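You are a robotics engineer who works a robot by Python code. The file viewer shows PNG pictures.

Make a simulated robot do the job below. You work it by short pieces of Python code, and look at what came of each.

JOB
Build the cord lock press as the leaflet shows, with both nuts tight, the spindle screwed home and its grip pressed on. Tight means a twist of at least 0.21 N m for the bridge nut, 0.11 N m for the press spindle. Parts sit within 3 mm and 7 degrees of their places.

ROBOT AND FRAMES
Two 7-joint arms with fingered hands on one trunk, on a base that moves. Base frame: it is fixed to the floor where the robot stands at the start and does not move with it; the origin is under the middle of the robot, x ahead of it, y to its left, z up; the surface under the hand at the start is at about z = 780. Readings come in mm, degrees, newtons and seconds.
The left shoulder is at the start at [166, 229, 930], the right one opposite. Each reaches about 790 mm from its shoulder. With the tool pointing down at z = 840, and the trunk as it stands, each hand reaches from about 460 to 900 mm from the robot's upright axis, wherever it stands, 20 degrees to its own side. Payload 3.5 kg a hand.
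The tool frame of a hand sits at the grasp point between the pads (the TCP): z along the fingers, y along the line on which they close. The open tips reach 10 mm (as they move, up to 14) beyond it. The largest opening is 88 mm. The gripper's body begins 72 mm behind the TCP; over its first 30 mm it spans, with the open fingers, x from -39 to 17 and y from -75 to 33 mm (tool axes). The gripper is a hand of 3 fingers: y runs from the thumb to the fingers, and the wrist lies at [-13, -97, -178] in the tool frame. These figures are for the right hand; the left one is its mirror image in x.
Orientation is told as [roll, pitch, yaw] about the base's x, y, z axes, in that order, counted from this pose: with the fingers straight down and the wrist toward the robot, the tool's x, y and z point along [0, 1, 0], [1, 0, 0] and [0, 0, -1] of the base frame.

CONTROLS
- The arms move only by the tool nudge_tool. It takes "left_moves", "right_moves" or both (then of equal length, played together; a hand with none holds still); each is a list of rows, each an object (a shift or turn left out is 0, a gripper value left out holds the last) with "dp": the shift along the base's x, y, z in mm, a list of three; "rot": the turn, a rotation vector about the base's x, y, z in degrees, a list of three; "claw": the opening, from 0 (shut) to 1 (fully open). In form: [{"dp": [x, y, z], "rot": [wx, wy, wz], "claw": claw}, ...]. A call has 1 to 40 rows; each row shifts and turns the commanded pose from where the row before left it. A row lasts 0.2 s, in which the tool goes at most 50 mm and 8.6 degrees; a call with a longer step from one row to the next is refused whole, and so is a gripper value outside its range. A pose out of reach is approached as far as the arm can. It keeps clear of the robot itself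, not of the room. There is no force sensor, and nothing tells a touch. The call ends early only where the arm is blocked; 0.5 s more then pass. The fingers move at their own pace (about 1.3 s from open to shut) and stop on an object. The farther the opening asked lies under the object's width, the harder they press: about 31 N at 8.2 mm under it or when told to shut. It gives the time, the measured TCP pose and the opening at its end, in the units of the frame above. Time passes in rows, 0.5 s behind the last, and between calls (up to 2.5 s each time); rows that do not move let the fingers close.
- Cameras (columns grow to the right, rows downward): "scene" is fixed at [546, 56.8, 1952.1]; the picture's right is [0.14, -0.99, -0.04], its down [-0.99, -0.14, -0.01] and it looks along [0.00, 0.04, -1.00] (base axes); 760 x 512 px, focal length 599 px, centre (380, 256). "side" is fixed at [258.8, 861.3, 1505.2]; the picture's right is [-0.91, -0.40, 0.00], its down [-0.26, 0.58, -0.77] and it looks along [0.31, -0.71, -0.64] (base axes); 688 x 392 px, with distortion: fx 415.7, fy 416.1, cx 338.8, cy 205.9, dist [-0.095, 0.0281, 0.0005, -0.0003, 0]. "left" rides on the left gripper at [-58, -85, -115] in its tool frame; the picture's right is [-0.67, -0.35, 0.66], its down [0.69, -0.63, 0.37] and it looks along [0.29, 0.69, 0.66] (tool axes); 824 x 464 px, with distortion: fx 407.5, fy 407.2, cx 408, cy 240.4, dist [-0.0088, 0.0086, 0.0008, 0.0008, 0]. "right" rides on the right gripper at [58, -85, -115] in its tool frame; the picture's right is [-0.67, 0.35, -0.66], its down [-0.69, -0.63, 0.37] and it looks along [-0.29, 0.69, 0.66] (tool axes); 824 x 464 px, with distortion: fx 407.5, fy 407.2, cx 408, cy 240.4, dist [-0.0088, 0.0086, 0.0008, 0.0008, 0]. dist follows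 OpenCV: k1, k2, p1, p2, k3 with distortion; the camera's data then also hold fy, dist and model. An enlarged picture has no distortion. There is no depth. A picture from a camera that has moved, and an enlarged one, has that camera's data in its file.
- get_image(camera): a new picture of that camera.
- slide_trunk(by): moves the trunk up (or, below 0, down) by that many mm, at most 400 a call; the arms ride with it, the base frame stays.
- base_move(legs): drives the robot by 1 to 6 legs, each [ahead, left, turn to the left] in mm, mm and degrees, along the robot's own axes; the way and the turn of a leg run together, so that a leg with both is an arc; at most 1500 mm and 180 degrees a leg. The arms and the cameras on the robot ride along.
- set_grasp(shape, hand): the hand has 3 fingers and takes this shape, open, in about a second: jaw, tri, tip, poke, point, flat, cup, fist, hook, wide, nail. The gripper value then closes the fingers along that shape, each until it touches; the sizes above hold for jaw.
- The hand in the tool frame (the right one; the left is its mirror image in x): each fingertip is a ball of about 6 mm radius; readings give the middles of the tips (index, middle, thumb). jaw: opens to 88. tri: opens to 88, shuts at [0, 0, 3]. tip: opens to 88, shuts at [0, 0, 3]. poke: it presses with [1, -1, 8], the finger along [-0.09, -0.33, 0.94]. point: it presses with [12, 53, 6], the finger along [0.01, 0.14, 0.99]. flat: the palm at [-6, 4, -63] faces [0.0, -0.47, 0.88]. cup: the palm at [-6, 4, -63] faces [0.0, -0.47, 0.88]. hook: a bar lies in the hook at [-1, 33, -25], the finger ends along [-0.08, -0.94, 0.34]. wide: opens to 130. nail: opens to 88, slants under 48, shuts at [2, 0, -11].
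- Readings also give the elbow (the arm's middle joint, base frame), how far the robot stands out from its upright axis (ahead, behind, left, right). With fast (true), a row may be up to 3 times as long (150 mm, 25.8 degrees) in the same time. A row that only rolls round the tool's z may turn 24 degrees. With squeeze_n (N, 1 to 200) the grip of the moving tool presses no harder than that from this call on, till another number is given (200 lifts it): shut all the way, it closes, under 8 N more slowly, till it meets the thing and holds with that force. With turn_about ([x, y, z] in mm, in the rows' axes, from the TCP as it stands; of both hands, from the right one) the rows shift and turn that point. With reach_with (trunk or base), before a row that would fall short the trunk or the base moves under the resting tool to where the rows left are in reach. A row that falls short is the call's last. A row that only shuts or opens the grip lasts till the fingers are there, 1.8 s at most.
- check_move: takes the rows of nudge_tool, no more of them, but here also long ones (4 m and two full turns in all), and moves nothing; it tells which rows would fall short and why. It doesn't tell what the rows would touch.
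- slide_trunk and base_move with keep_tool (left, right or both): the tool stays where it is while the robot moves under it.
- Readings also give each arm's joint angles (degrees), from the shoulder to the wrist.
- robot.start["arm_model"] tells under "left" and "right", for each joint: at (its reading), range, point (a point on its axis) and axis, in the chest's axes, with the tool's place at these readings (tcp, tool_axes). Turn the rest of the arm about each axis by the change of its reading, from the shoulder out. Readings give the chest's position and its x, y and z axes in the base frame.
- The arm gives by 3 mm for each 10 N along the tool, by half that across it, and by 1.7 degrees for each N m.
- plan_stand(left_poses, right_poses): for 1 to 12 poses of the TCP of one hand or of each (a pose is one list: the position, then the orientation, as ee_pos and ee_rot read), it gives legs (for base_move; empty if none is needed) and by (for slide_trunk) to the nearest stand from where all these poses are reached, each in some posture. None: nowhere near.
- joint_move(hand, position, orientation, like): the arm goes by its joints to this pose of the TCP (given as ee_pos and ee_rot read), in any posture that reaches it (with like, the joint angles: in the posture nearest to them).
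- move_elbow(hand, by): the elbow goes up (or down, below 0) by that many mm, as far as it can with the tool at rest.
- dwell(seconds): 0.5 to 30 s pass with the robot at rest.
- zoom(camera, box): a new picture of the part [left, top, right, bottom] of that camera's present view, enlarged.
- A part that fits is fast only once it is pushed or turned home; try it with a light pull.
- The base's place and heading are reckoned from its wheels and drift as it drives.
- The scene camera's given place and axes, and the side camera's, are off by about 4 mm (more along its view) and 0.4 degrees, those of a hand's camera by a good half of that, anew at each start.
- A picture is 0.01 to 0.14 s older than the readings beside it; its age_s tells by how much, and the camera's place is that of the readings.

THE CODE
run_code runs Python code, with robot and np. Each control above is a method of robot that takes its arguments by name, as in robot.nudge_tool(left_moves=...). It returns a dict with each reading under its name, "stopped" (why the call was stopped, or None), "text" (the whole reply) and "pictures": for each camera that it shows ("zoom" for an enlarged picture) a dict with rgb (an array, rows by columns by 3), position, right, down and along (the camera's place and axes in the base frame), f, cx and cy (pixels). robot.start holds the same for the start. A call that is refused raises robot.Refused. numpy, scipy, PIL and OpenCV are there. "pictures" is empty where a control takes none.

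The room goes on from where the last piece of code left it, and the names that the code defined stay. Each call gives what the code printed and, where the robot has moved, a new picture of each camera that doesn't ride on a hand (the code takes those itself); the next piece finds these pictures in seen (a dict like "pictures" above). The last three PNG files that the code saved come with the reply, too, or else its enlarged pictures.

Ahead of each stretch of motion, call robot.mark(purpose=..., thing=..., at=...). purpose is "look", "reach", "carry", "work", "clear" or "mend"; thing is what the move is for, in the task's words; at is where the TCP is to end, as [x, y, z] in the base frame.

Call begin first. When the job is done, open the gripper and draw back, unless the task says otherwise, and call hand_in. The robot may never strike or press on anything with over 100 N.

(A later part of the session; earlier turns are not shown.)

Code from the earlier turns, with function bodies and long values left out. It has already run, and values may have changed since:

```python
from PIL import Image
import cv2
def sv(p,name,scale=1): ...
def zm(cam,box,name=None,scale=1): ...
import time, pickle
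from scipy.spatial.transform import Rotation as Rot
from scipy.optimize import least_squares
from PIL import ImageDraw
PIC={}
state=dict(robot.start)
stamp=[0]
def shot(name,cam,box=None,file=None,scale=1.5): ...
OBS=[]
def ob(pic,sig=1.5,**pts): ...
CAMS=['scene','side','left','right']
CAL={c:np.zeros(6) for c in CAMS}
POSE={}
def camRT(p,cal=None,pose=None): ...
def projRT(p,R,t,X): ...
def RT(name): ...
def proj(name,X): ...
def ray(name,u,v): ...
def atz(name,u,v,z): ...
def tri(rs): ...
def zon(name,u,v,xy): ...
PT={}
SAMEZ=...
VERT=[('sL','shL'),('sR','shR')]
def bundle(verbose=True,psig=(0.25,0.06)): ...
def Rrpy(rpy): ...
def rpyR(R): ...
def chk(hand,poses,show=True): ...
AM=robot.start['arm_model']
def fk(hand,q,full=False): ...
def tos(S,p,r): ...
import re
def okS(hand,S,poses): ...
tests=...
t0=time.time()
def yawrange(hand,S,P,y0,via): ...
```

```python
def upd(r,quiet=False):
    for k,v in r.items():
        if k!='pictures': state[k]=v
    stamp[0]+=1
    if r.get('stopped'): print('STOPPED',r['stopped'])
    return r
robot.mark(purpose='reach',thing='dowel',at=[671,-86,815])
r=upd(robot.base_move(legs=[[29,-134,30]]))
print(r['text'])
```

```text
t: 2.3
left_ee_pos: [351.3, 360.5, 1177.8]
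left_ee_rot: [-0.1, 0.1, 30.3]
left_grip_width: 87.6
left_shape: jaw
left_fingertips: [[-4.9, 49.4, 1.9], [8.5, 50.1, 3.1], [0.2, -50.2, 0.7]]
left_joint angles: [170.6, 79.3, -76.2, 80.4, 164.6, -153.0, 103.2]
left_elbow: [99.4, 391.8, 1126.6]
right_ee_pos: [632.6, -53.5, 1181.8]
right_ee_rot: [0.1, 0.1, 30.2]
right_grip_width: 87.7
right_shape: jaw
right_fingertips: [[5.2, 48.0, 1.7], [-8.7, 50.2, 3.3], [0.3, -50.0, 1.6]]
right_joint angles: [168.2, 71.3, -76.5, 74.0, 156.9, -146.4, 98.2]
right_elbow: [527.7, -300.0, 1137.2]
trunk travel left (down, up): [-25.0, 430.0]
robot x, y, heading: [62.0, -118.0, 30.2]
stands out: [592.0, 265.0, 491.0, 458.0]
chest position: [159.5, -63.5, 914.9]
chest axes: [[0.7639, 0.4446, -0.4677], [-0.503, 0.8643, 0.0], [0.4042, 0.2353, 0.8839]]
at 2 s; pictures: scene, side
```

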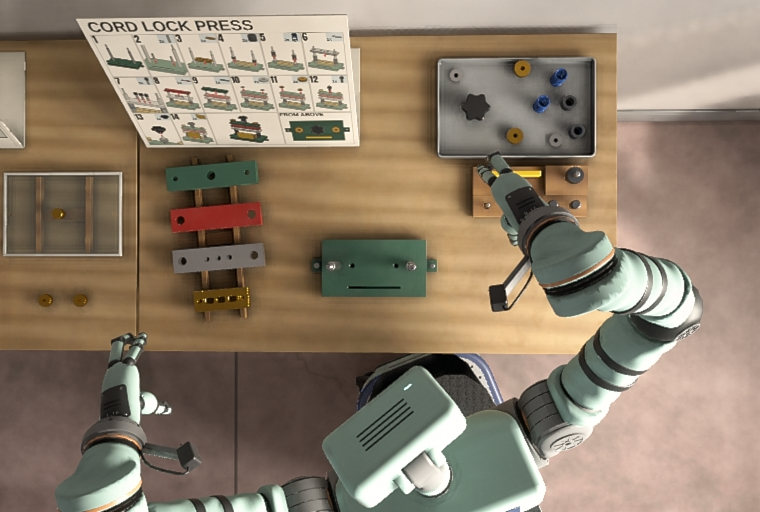

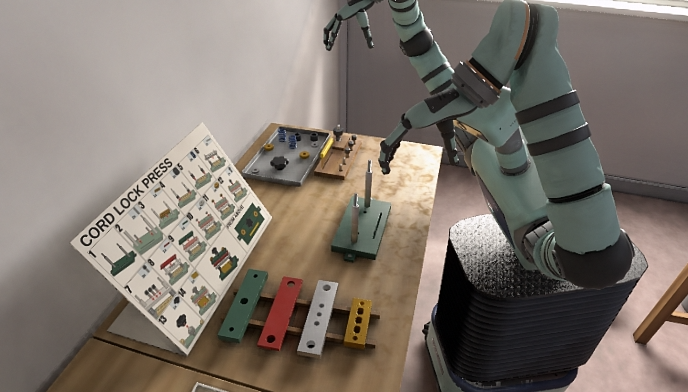

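```python
shot('r1','right',None,'a.png',2)
shot('l1','left',None,'b.png',2)
shot('sd_hand','side',[360,50,530,190],'c.png',2)
```

```text
at 2 s; pictures: a.png, b.png, c.png
```

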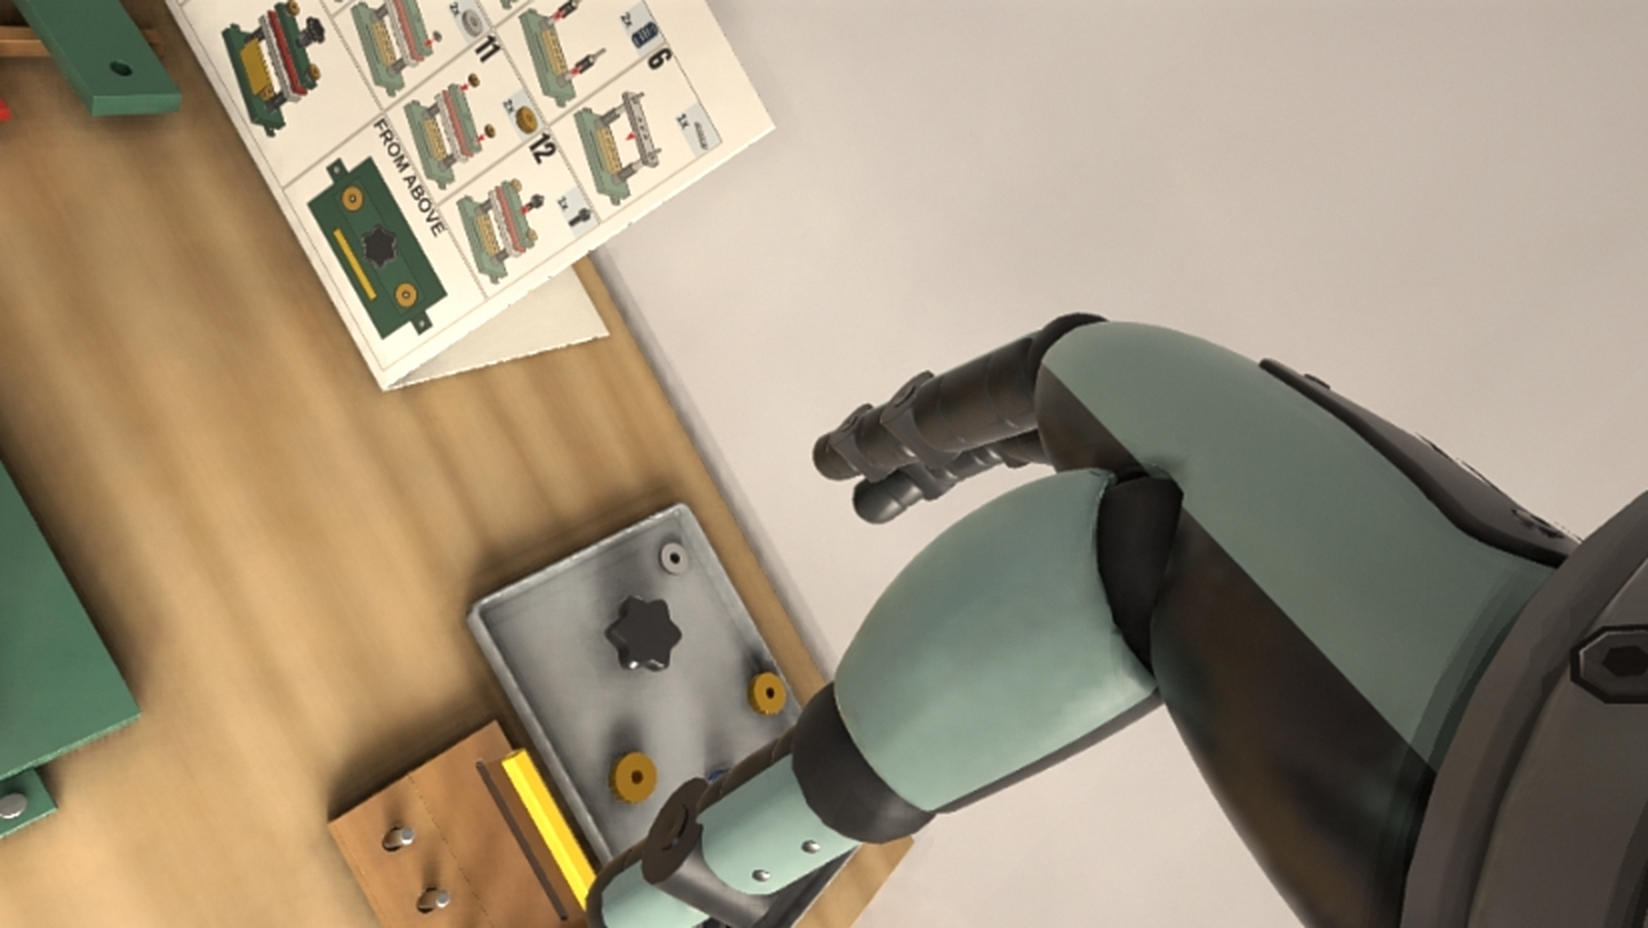

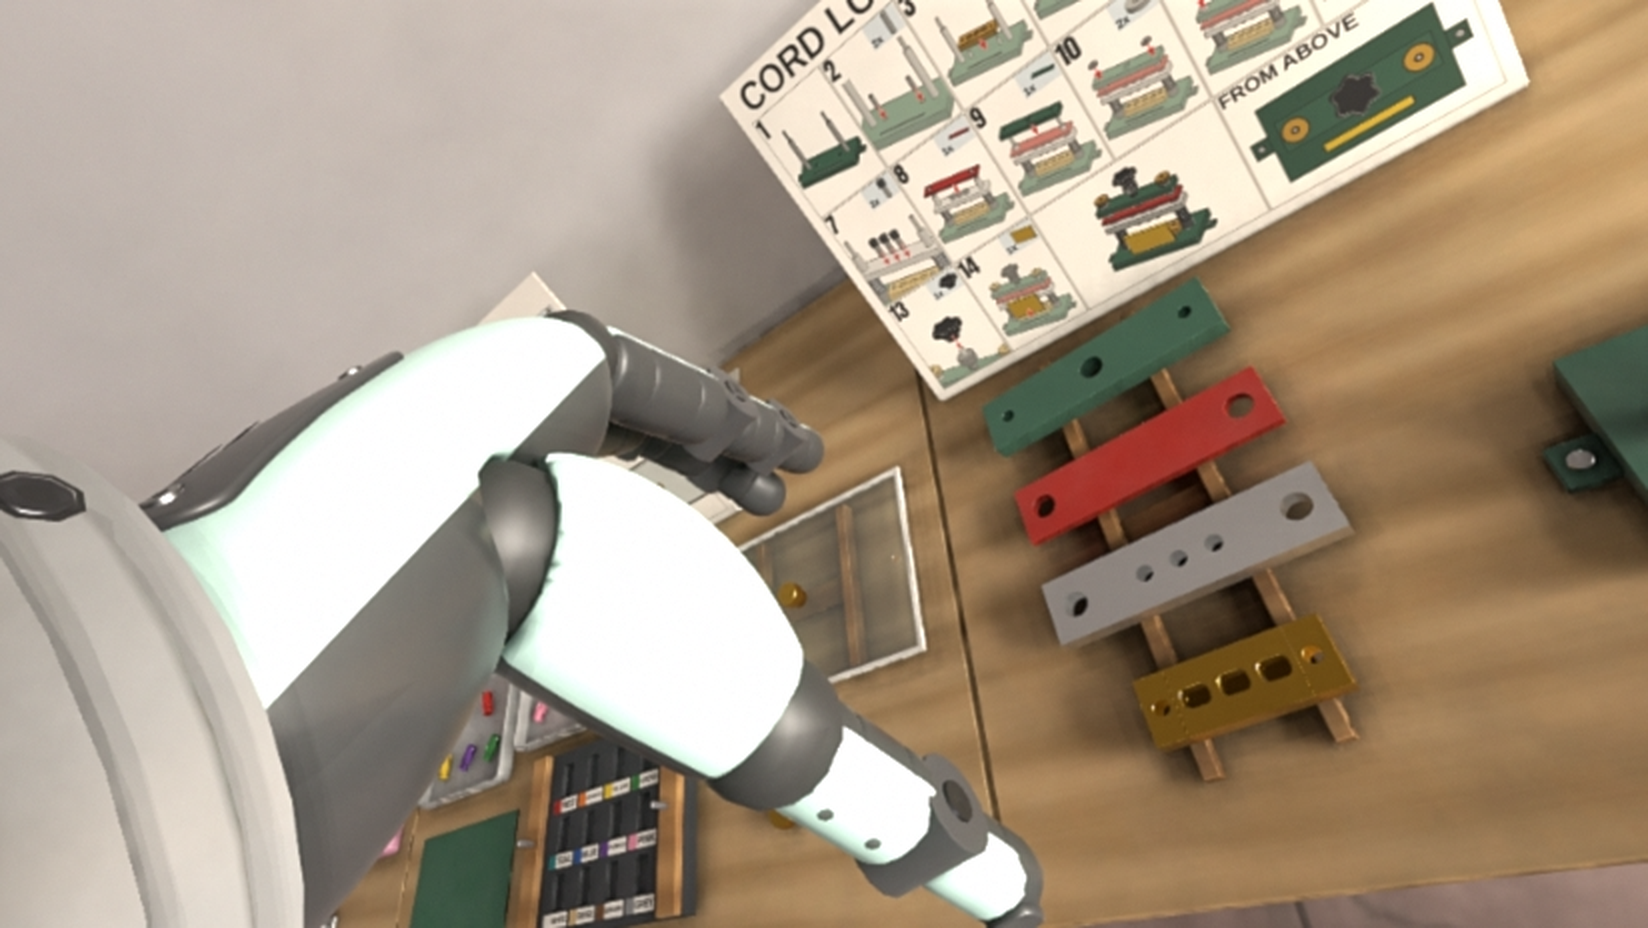

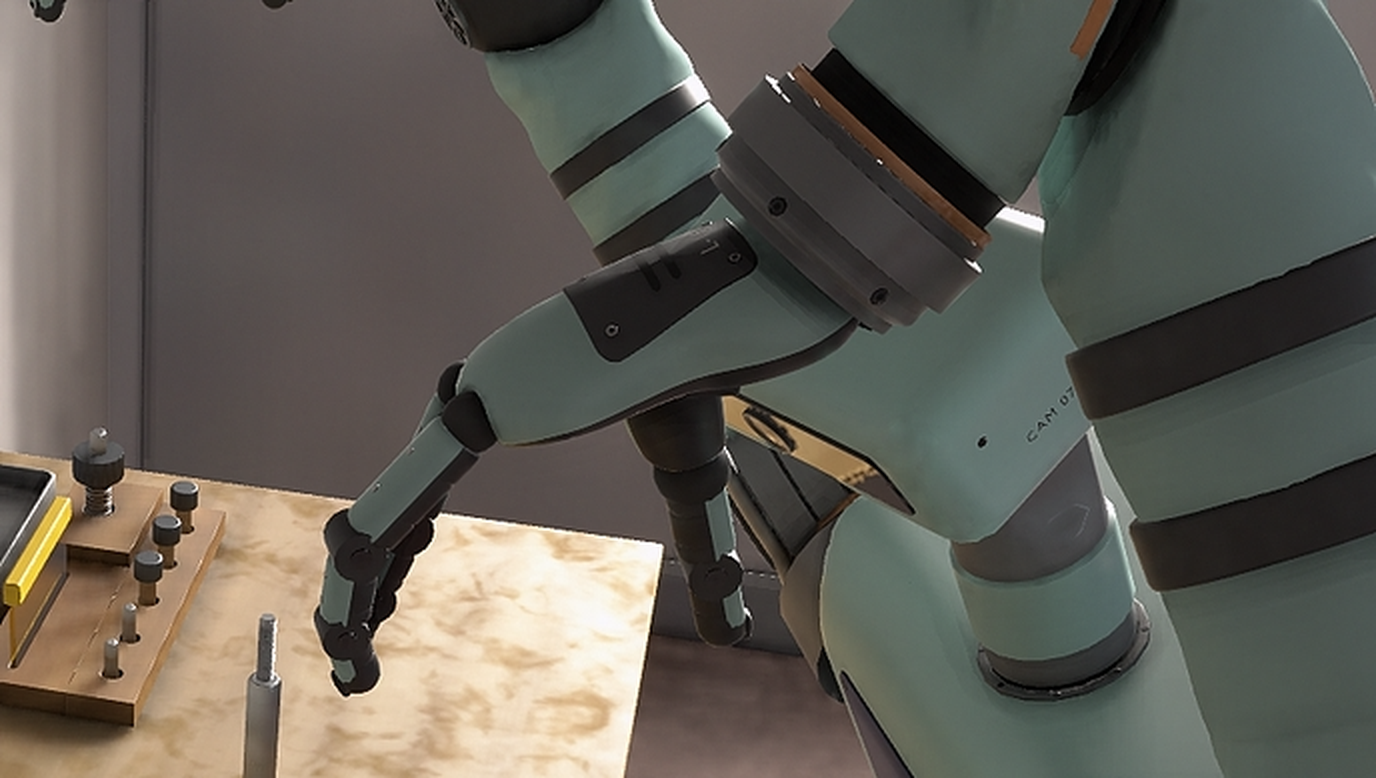

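```python
shot('r1a','right',[0,240,400,464],'a.png',2)
shot('l1a','left',[440,130,824,390],'b.png',2)
shot('r1b','right',[0,0,400,225],'c.png',2)
```

```text
at 2 s; pictures: a.png, b.png, c.png
```

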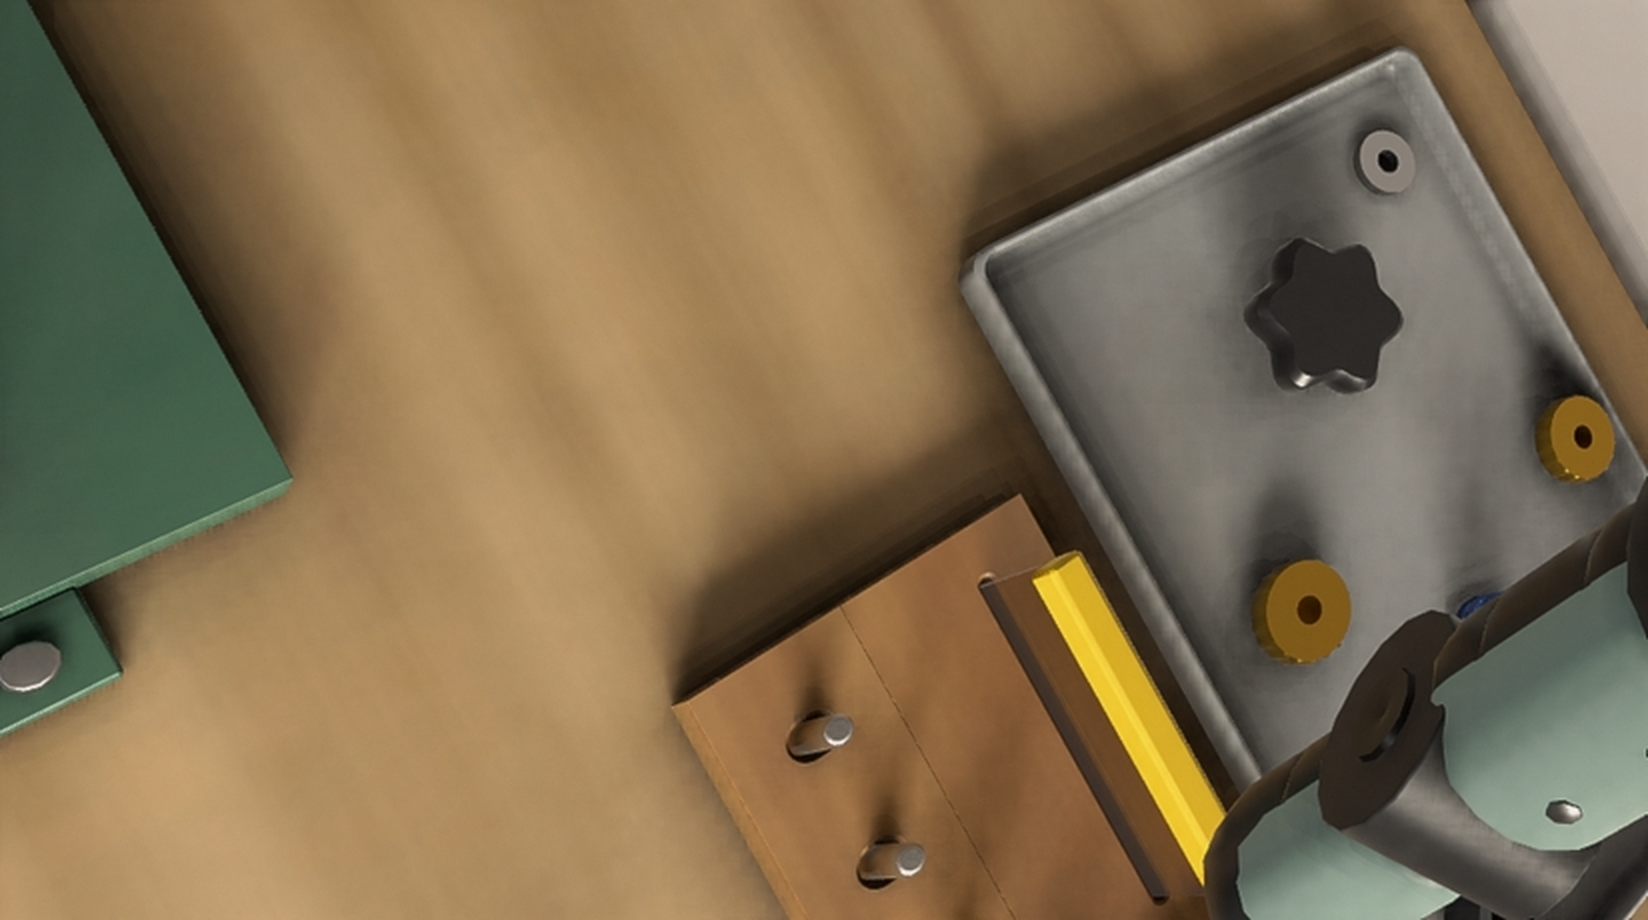

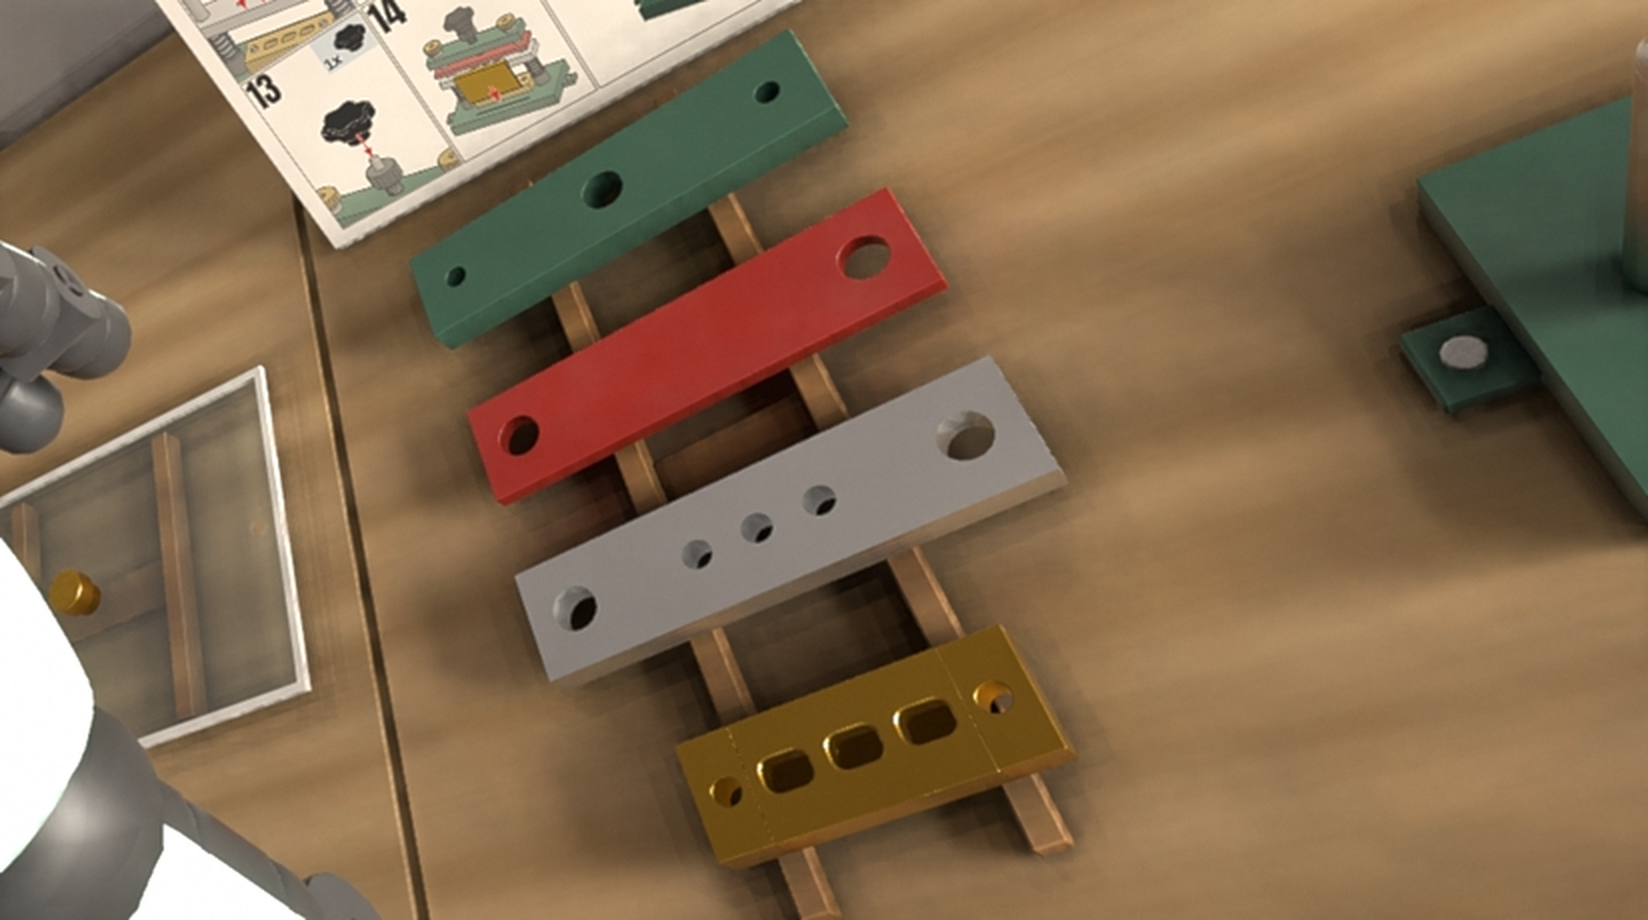

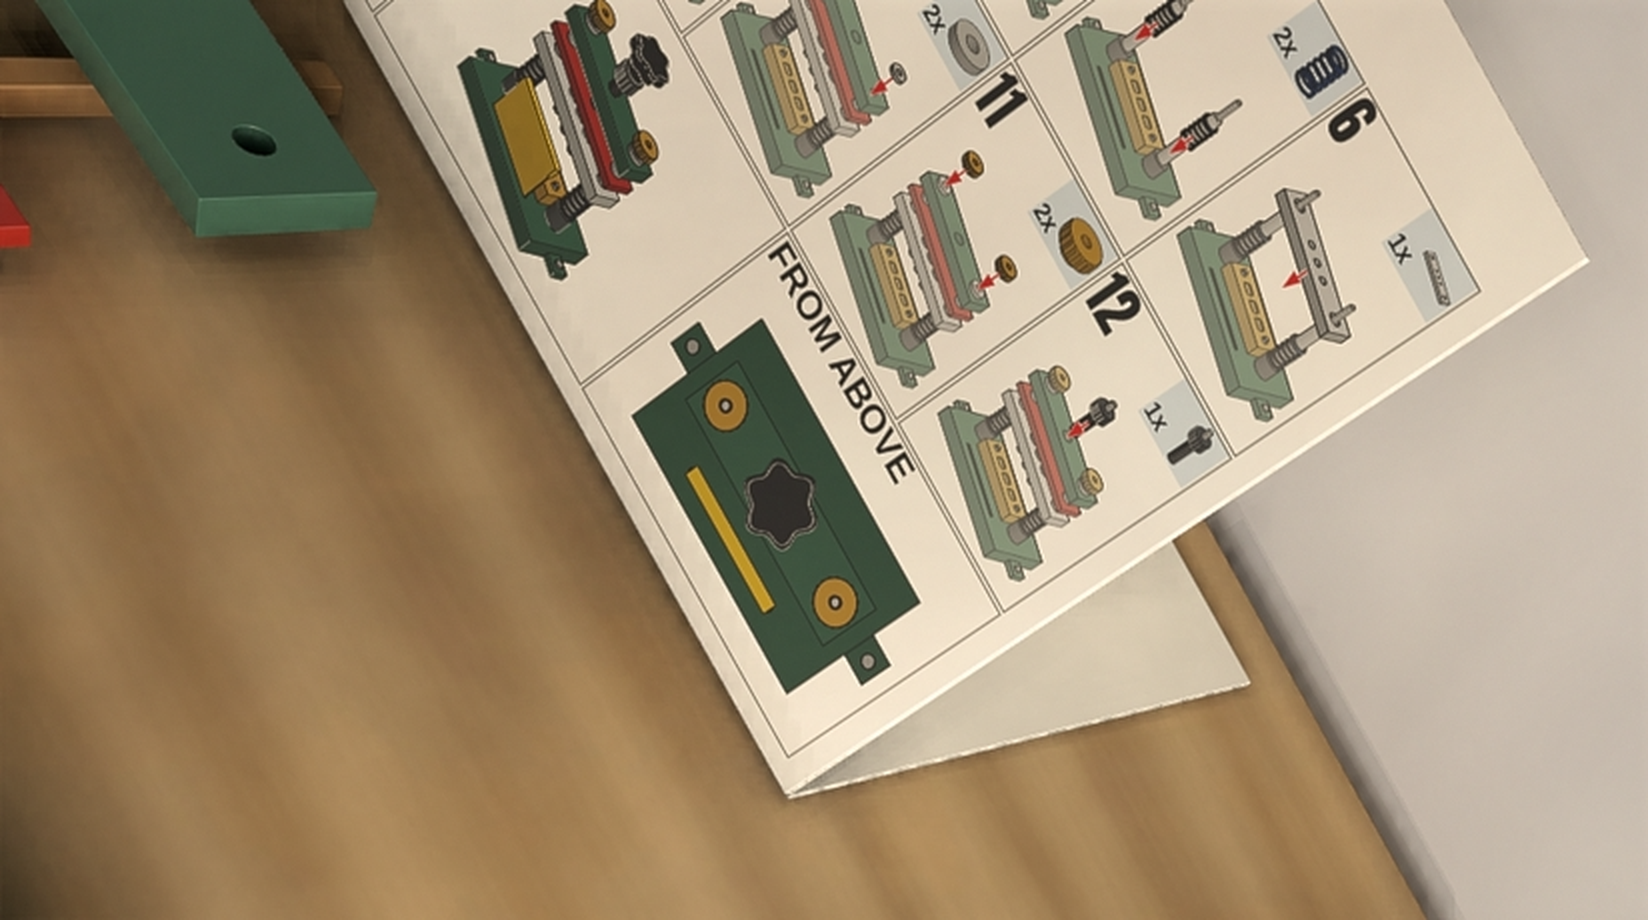

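```python
ob('r1a',2,bFR=(291,479),oFL=(1020,494),oNL=(684,703),d1=(838,730),d2=(910,858),n1=(1309,609),n2=(1583,436),w2=(1387,160))
ob('l1a',2,GL=(455,276),GM=(601,189),GR=(766,92),RL=(518,435),RR=(863,257),SL=(574,608),SR=(965,435),BL=(726,792),BR=(993,696),bFL=(1420,180),gL=(1464,352))
ob('r1b',2,GR=(254,140))
G=np.zeros(3)
def camRT(p,cal=None,pose=None,g=None):
    if '_R' not in p:
        R=np.array([p['right'],p['down'],p['along']],float).T
        u,_,vt=np.linalg.svd(R); p['_R']=u@vt
    R=p['_R']
    c=CAL[p['cam']] if cal is None else cal
    if pose is not None: c=c+pose
    R2,t=R@cv2.Rodrigues(np.array(c[3:],float))[0], np.array(p['position'],float)+R@c[:3]
    if p['cam'] in('scene','side') or p['stamp']==0:
        g=G if g is None else g
        cs,sn=np.cos(g[2]),np.sin(g[2]);Rz=np.array([[cs,-sn,0],[sn,cs,0],[0,0,1]])
        R2=Rz@R2;t=Rz@t+[g[0],g[1],0]
    return R2,t
DIST=[('sL','sR',140),('shL','shR',140),('hL','hR',84),('GL','GR',140),('RL','RR',140),('SL','SR',140),('BL','BR',84),('bFL','bFR',200),('bNL','bNR',200),('bFL','bNL',110),('bFR','bNR',110)]
def bundle(verbose=True,psig=(0.5,0.1)):
    global G
    names=sorted({o[1] for o in OBS})
    for n in names:
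        if n not in PT:
            rs=[ray(o[0],o[2]*PIC[o[0]]['scale'],o[3]*PIC[o[0]]['scale']) for o in OBS if o[1]==n]
            PT[n]=tri(rs) if len(rs)>1 else rs[0][0]+rs[0][1]*(810-rs[0][0][2])/rs[0][1][2]
    poses=sorted({(PIC[o[0]]['cam'],PIC[o[0]]['stamp']) for o in OBS if PIC[o[0]]['cam'] in('left','right')})
    ix={n:i for i,n in enumerate(names)}
    byp={}
    for o in OBS: byp.setdefault(o[0],[]).append(o)
    byp={k:(np.array([ix[o[1]] for o in v]),np.array([[o[2],o[3]] for o in v]),np.array([o[4] for o in v])) for k,v in byp.items()}
    sc=np.array([1,1,1,1e-3,1e-3,1e-3]);n0=27+6*len(poses)
    def un(x):
        cal={c:x[6*i:6*i+6]*sc for i,c in enumerate(CAMS)}
        po={k:x[27+6*i:33+6*i]*sc for i,k in enumerate(poses)}
        return cal,x[24:27]*[1,1,1e-3],po,x[n0:].reshape(-1,3)
    def f(x):
        cal,g,po,X=un(x);r=[g/[8,8,.01]]
        for k,(ii,uv,sg) in byp.items():
            p=PIC[k];R,t=camRT(p,cal[p['cam']],po.get((p['cam'],p['stamp'])),g)
            r.append(((projRT(p,R,t,X[ii])-uv)/sg[:,None]).ravel())
        for c in CAMS:
            s=np.array([3,3,5,.005,.005,.005]) if c in('scene','side') else np.array([1.6,1.6,2.5,.003,.003,.003])
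            r.append(cal[c]/s)
        for k in poses: r.append(po[k]/np.array([psig[0]]*3+[np.radians(psig[1])]*3))
        for gg in SAMEZ:
            z=X[[ix[n] for n in gg if n in ix],2]
            if len(z)>1:r.append((z-z.mean())/0.1)
        for a,b in VERT:
            if a in ix and b in ix: r.append((X[ix[a],:2]-X[ix[b],:2])/0.1)
        for a,b,d in DIST:
            if a in ix and b in ix: r.append([(np.linalg.norm(X[ix[a]]-X[ix[b]])-d)/0.15])
        return np.concatenate(r)
    x0=np.concatenate([CAL[c]/sc for c in CAMS]+[G/[1,1,1e-3]]+[POSE.get(k,np.zeros(6))/sc for k in poses]+[PT[n] for n in names])
    s=least_squares(f,x0,loss='soft_l1',f_scale=2,max_nfev=25)
    cal,G,po,X=un(s.x);CAL.update(cal);POSE.update(po)
    for n in names: PT[n]=X[ix[n]].copy()
    C=np.linalg.inv(s.jac.T@s.jac+1e-9*np.eye(len(x0)));sdall=np.sqrt(np.diag(C));sd=sdall[n0:].reshape(-1,3)
    print('cost',round(s.cost,1),'n',len(s.fun)-len(x0),'G',G[:2].round(1),np.degrees(G[2]).round(2))
    for i,c in enumerate(CAMS): print(c,CAL[c][:3].round(2),np.degrees(CAL[c][3:]).round(3),sdall[6*i:6*i+3].round(1))
    last=sorted(poses,key=lambda k:k[1])[-3:]
    for k in last: print(' pose',k,POSE[k][:3].round(2),np.degrees(POSE[k][3:]).round(2))
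    for o in OBS:
        e=(proj(o[0],PT[o[1]])[0]/PIC[o[0]]['scale']-o[2:4])/o[4]
        if np.abs(e).max()>2.5: print(' outl',o[0],o[1],e.round(1))
    for n in names:
        if verbose is True or (verbose and n in verbose): print(n,PT[n].round(1),sd[ix[n]].round(1))
bundle(['d1','d2','hL','hR','sL','sR','BL','BR','n2','w2'])
# sizes from the side view
print('table z',zon('sd_base',570,843,PT['bFL']),zon('sd_base',948,918,PT['bNL']),zon('sd_tray',1441,897,PT['oNL']))
```

```text
cost 24.9 n 188 G [-0.8 -2.4] 0.05
scene [-0.41 -1.22  1.44] [ 0.056  0.076 -0.054] [2.  2.1 1.6]
side [-0.17  1.07  4.34] [ 0.184 -0.002  0.087] [1.9 1.8 2. ]
left [-1.34  1.13 -1.97] [ 0.007 -0.164  0.155] [1.4 1.3 1.7]
right [0.96 0.87 2.36] [-0.007 -0.1    0.014] [1.3 1.4 1.8]
 pose ('right', 0) [ 0.1   0.08 -0.2 ] [ 0.01 -0.04 -0.06]
 pose ('left', 1) [ 0.06  0.2  -0.06] [-0.05  0.02  0.03]
 pose ('right', 1) [-0.01  0.    0.29] [-0.02  0.01  0.07]
BL [412.3 433.3 808.2] [1.9 1.6 1.7]
BR [431.3 351.4 808.2] [1.8 1.6 1.7]
d1 [671.  -87.7 816.5] [1.9 1.7 1.8]
d2 [ 676.1 -124.3  816.5] [1.9 1.7 1.8]
hL [521.9 151.4 799.4] [1.8 1.7 1.6]
hR [533.3  68.1 799.4] [1.8 1.7 1.6]
n2 [ 940.7 -119.2  799. ] [2.1 2.  2. ]
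sL [517.9 179.  943.6] [1.7 1.6 1.6]
sR [537.1  40.4 943.6] [1.7 1.6 1.6]
w2 [914.2   4.1 789. ] [2. 2. 2.]
table z (np.float64(779.9331548757698), np.float64(0.21800084298416064)) (np.float64(780.8631782128913), np.float64(0.3417251175386809)) (np.float64(780.3022418200699), np.float64(0.336769509194608))
at 2 s; pictures: none, as the robot has not moved
```

```python
CMD={h:[np.array(state[h+'_ee_pos'],float),Rrpy(state[h+'_ee_rot']),1.0] for h in('left','right')}
def meas(h): return np.array(state[h+'_ee_pos'],float),Rrpy(state[h+'_ee_rot'])
def W(p=None,o=None,claw=None,r=30,v=42,w=7.5):
    return dict(p=None if p is None else np.array(p,float),R=None if o is None else (np.array(o) if np.ndim(o)==2 else Rrpy(o)),claw=claw,r=r,v=v,w=w)
def plan(hand,wps,start=None,n=None):
    p,R,c=start or CMD[hand]
    P=[p];Rs=[R];Cs=[c]
    for w in wps:
        P.append(P[-1] if w['p'] is None else w['p']);Rs.append(Rs[-1] if w['R'] is None else w['R']);Cs.append(Cs[-1] if w['claw'] is None else w['claw'])
    m=len(wps);rv=[Rot.from_matrix(Rs[i+1]@Rs[i].T).as_rotvec() for i in range(m)]
    L=[max(np.linalg.norm(P[i+1]-P[i]),np.degrees(np.linalg.norm(rv[i]))*2,1e-6) for i in range(m)]
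    def at(u):
        i=min(int(u),m-1);s=u-i
        return P[i]+s*(P[i+1]-P[i]),Rot.from_rotvec(rv[i]*s).as_matrix()@Rs[i],Cs[i]+s*(Cs[i+1]-Cs[i])
    U=np.linspace(0,m,60*m+1);S=[]
    for u in U:
        q,Rq,cq=at(u);j=int(round(u))
        if 0<j<m:
            a=min(wps[j-1]['r']/L[j-1],.5);b=min(wps[j-1]['r']/L[j],.5)
            if a>0 and j-a<u<j+b:
                t=0.5*(u-j+a)/a if u<j else .5+.5*(u-j)/b
                q=(1-t)**2*at(j-a)[0]+2*t*(1-t)*P[j]+t*t*at(j+b)[0]
        S.append((q,Rq,cq))
    dt=[]
    for i in range(len(U)-1):
        w=wps[min(int((U[i]+U[i+1])/2),m-1)]
        ang=np.degrees(np.arccos(np.clip((np.trace(S[i+1][1]@S[i][1].T)-1)/2,-1,1)))
        dt.append(max(np.linalg.norm(S[i+1][0]-S[i][0])/w['v'],ang/w['w'],1e-5))
    T=np.concatenate([[0],np.cumsum(dt)]);tot=T[-1]
    e=min(1.5,tot/2);N=max(1,int(np.ceil(tot+e)))
    if n: N=max(N,n)
    def prof(t):
        D=tot+e;t=t*D
        return t*t/(2*e) if t<e else (tot-(D-t)**2/(2*e) if t>D-e else t-e/2)
    out=[]
    for k in range(1,N+1):
        x=np.interp(prof(k/N),T,np.arange(len(T)));i=min(int(x),len(S)-2);s=x-i
        q=S[i][0]+s*(S[i+1][0]-S[i][0]);Rq=Rot.from_rotvec(Rot.from_matrix(S[i+1][1]@S[i][1].T).as_rotvec()*s).as_matrix()@S[i][1]
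        out.append((q,Rq,S[i][2]+s*(S[i+1][2]-S[i][2])))
    out[-1]=(P[-1],Rs[-1],Cs[-1])
    return out
def torows(hand,seq,start=None):
    p,R,c=start or CMD[hand];rows=[]
    for q,Rq,cq in seq:
        row={'dp':(q-p).round(3).tolist(),'rot':np.degrees(Rot.from_matrix(Rq@R.T).as_rotvec()).round(4).tolist()}
        if abs(cq-c)>1e-6: row['claw']=float(np.clip(cq,0,1))
        rows.append(row);p,R,c=q,Rq,cq
    return rows
def rep(h):
    p,R=meas(h);print(h,'t',state['t'],'pos',p,'rot',state[h+'_ee_rot'],'err',(p-CMD[h][0]).round(1),np.degrees(Rot.from_matrix(R@CMD[h][1].T).as_rotvec()).round(1),'w',state[h+'_grip_width'],'tips',state[h+'_fingertips'])
def run(seqs,check=True,quiet=False,**kw):
    n=max(len(s) for s in seqs.values())
    seqs={h:list(s)+[s[-1]]*(n-len(s)) for h,s in seqs.items()}
    for i in range(0,n,40):
        a={h+'_moves':torows(h,s[i:i+40]) for h,s in seqs.items()}
        if check:
            t=robot.check_move(**a)['text']
            if 'every row is in reach' not in t: print('CHECK',t);raise RuntimeError('not in reach')
        r=upd(robot.nudge_tool(**a,**kw))
        for h,s in seqs.items(): CMD[h]=list(s[i:i+40][-1])
        if r.get('stopped'):
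            print(r['text']);[rep(h) for h in seqs];raise RuntimeError('stopped')
    if not quiet:[rep(h) for h in seqs]
    return r
def go(hand,*wps,**kw): return run({hand:plan(hand,list(wps))},**kw)
def dry(hand,*wps):
    print(robot.check_move(**{hand+'_moves':torows(hand,plan(hand,list(wps)))[:40]})['text'].split('\n')[0])
def claw(hand,c,**kw):
    r=upd(robot.nudge_tool(**{hand+'_moves':[{'claw':float(c)}]},**kw));CMD[hand][2]=c;rep(hand);return r
d1=PT['d1'];o=[8,0,25]
dry('right',W(d1+[0,0,40],o),W(d1,o),W(d1+[0,0,50]),W([500,0,960]),W(PT['hL']+[0,0,170]),W(PT['hL']+[0,0,15]))
dry('right',W(d1+[0,0,40],o),W(d1,o),W(d1+[0,0,50]),W([620,60,870]),W(PT['hL']+[0,0,15]))
dry('right',W(d1+[0,0,40],[-22,0,25]),W(d1),W(d1+[0,0,50]),W([520,60,970]),W(PT['hR']+[0,0,15]))
robot.mark(purpose='reach',thing='dowel',at=d1.tolist())
r=upd(robot.set_grasp(shape='tip',hand='right'));rep('right')
go('right',W(d1+[0,0,35],o,claw=0.3))
shot('r2','right',None,'a.png',2)
```

```text
right hand would fall short: row 16, 17, 18 (row 16: the arm would meet the robot's body; short by 39.0 mm and 0.0 degrees; another posture of the arm reaches the last pose; with reach_with the robot looks for a place from which the rows are in reach)
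every row is in reach
right hand would fall short: row 15 (row 15: the arm would meet the robot's body; short by 29.0 mm and 0.0 degrees; another posture of the arm reaches the last pose; with reach_with the robot looks for a place from which the rows are in reach)
right t 3.2 pos [ 633.3  -54.6 1181.6] rot [0.1, 0.1, 30.2] err [ 0.7 -1.1 -0.2] [0. 0. 0.] w 88.0 tips [[0.1, 49.5, 1.2], [-7.5, -1.4, -35.7], [0.3, -50.0, 1.6]]
right t 5.8 pos [671.4 -88.5 850.1] rot [7.8, -0.3, 25.2] err [ 0.4 -0.8 -1.4] [-0.1 -0.4  0.2] w 23.4 tips [[0.0, 14.6, 3.0], [-7.9, -2.9, -40.5], [0.9, -14.8, 1.8]]
at 6 s; pictures: scene, side, a.png
```

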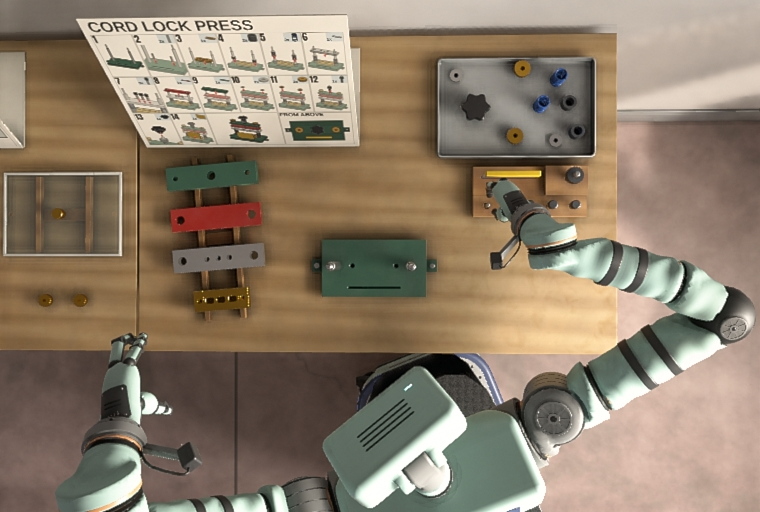

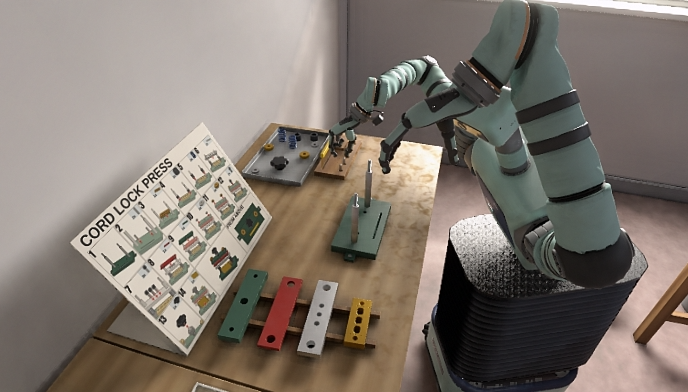

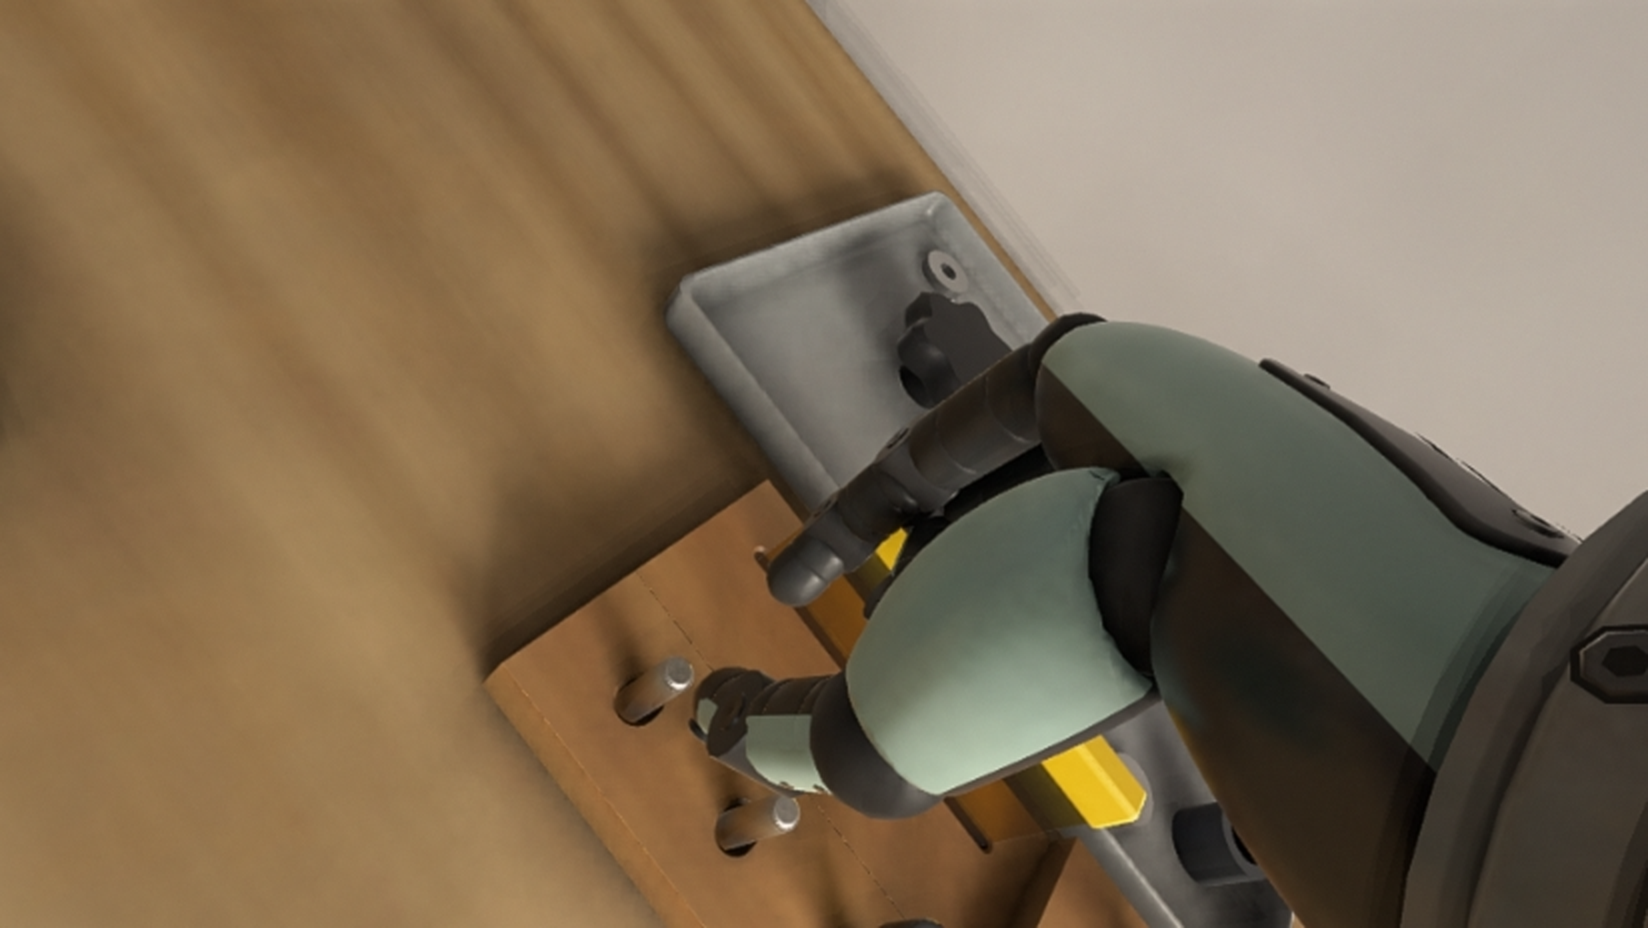

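```python
shot('r2a','right',[220,225,520,445],'a.png',2)
shot('sd2','side',[300,110,400,185],'b.png',2)
def draw(name,items,file):
    p=PIC[name];s=p['scale']
    im=Image.fromarray(np.asarray(p['rgb']).astype('uint8'));im=im.resize((int(im.width*s),int(im.height*s)),Image.LANCZOS);d=ImageDraw.Draw(im)
    for X,col in items:
        uv=proj(name,X)
        if len(uv)==1:
            u,v=uv[0];d.line([u-5,v,u+5,v],fill=col);d.line([u,v-5,u,v+5],fill=col)
        else: d.line([tuple(x) for x in uv],fill=col,width=1)
    im.save(file)
def circ(c,r,R=np.eye(3)):
    a=np.linspace(0,2*np.pi,49);return np.array(c)+(R@np.array([r*np.cos(a),r*np.sin(a),0*a])).T
p,R=meas('right')
for n in ['r2a','sd2']:
    print(n,[proj(n,p+R@np.array(t)).round() for t in state['right_fingertips']],proj(n,PT['d1']).round(),proj(n,PT['d2']).round())
```

```text
r2a [array([[932., 249.]]), array([[1294.,  315.]]), array([[802., 488.]])] [[714. 462.]] [[937. 751.]]
sd2 [array([[538., 478.]]), array([[599., 323.]]), array([[642., 474.]])] [[589. 568.]] [[623. 501.]]
at 6 s; pictures: a.png, b.png
```

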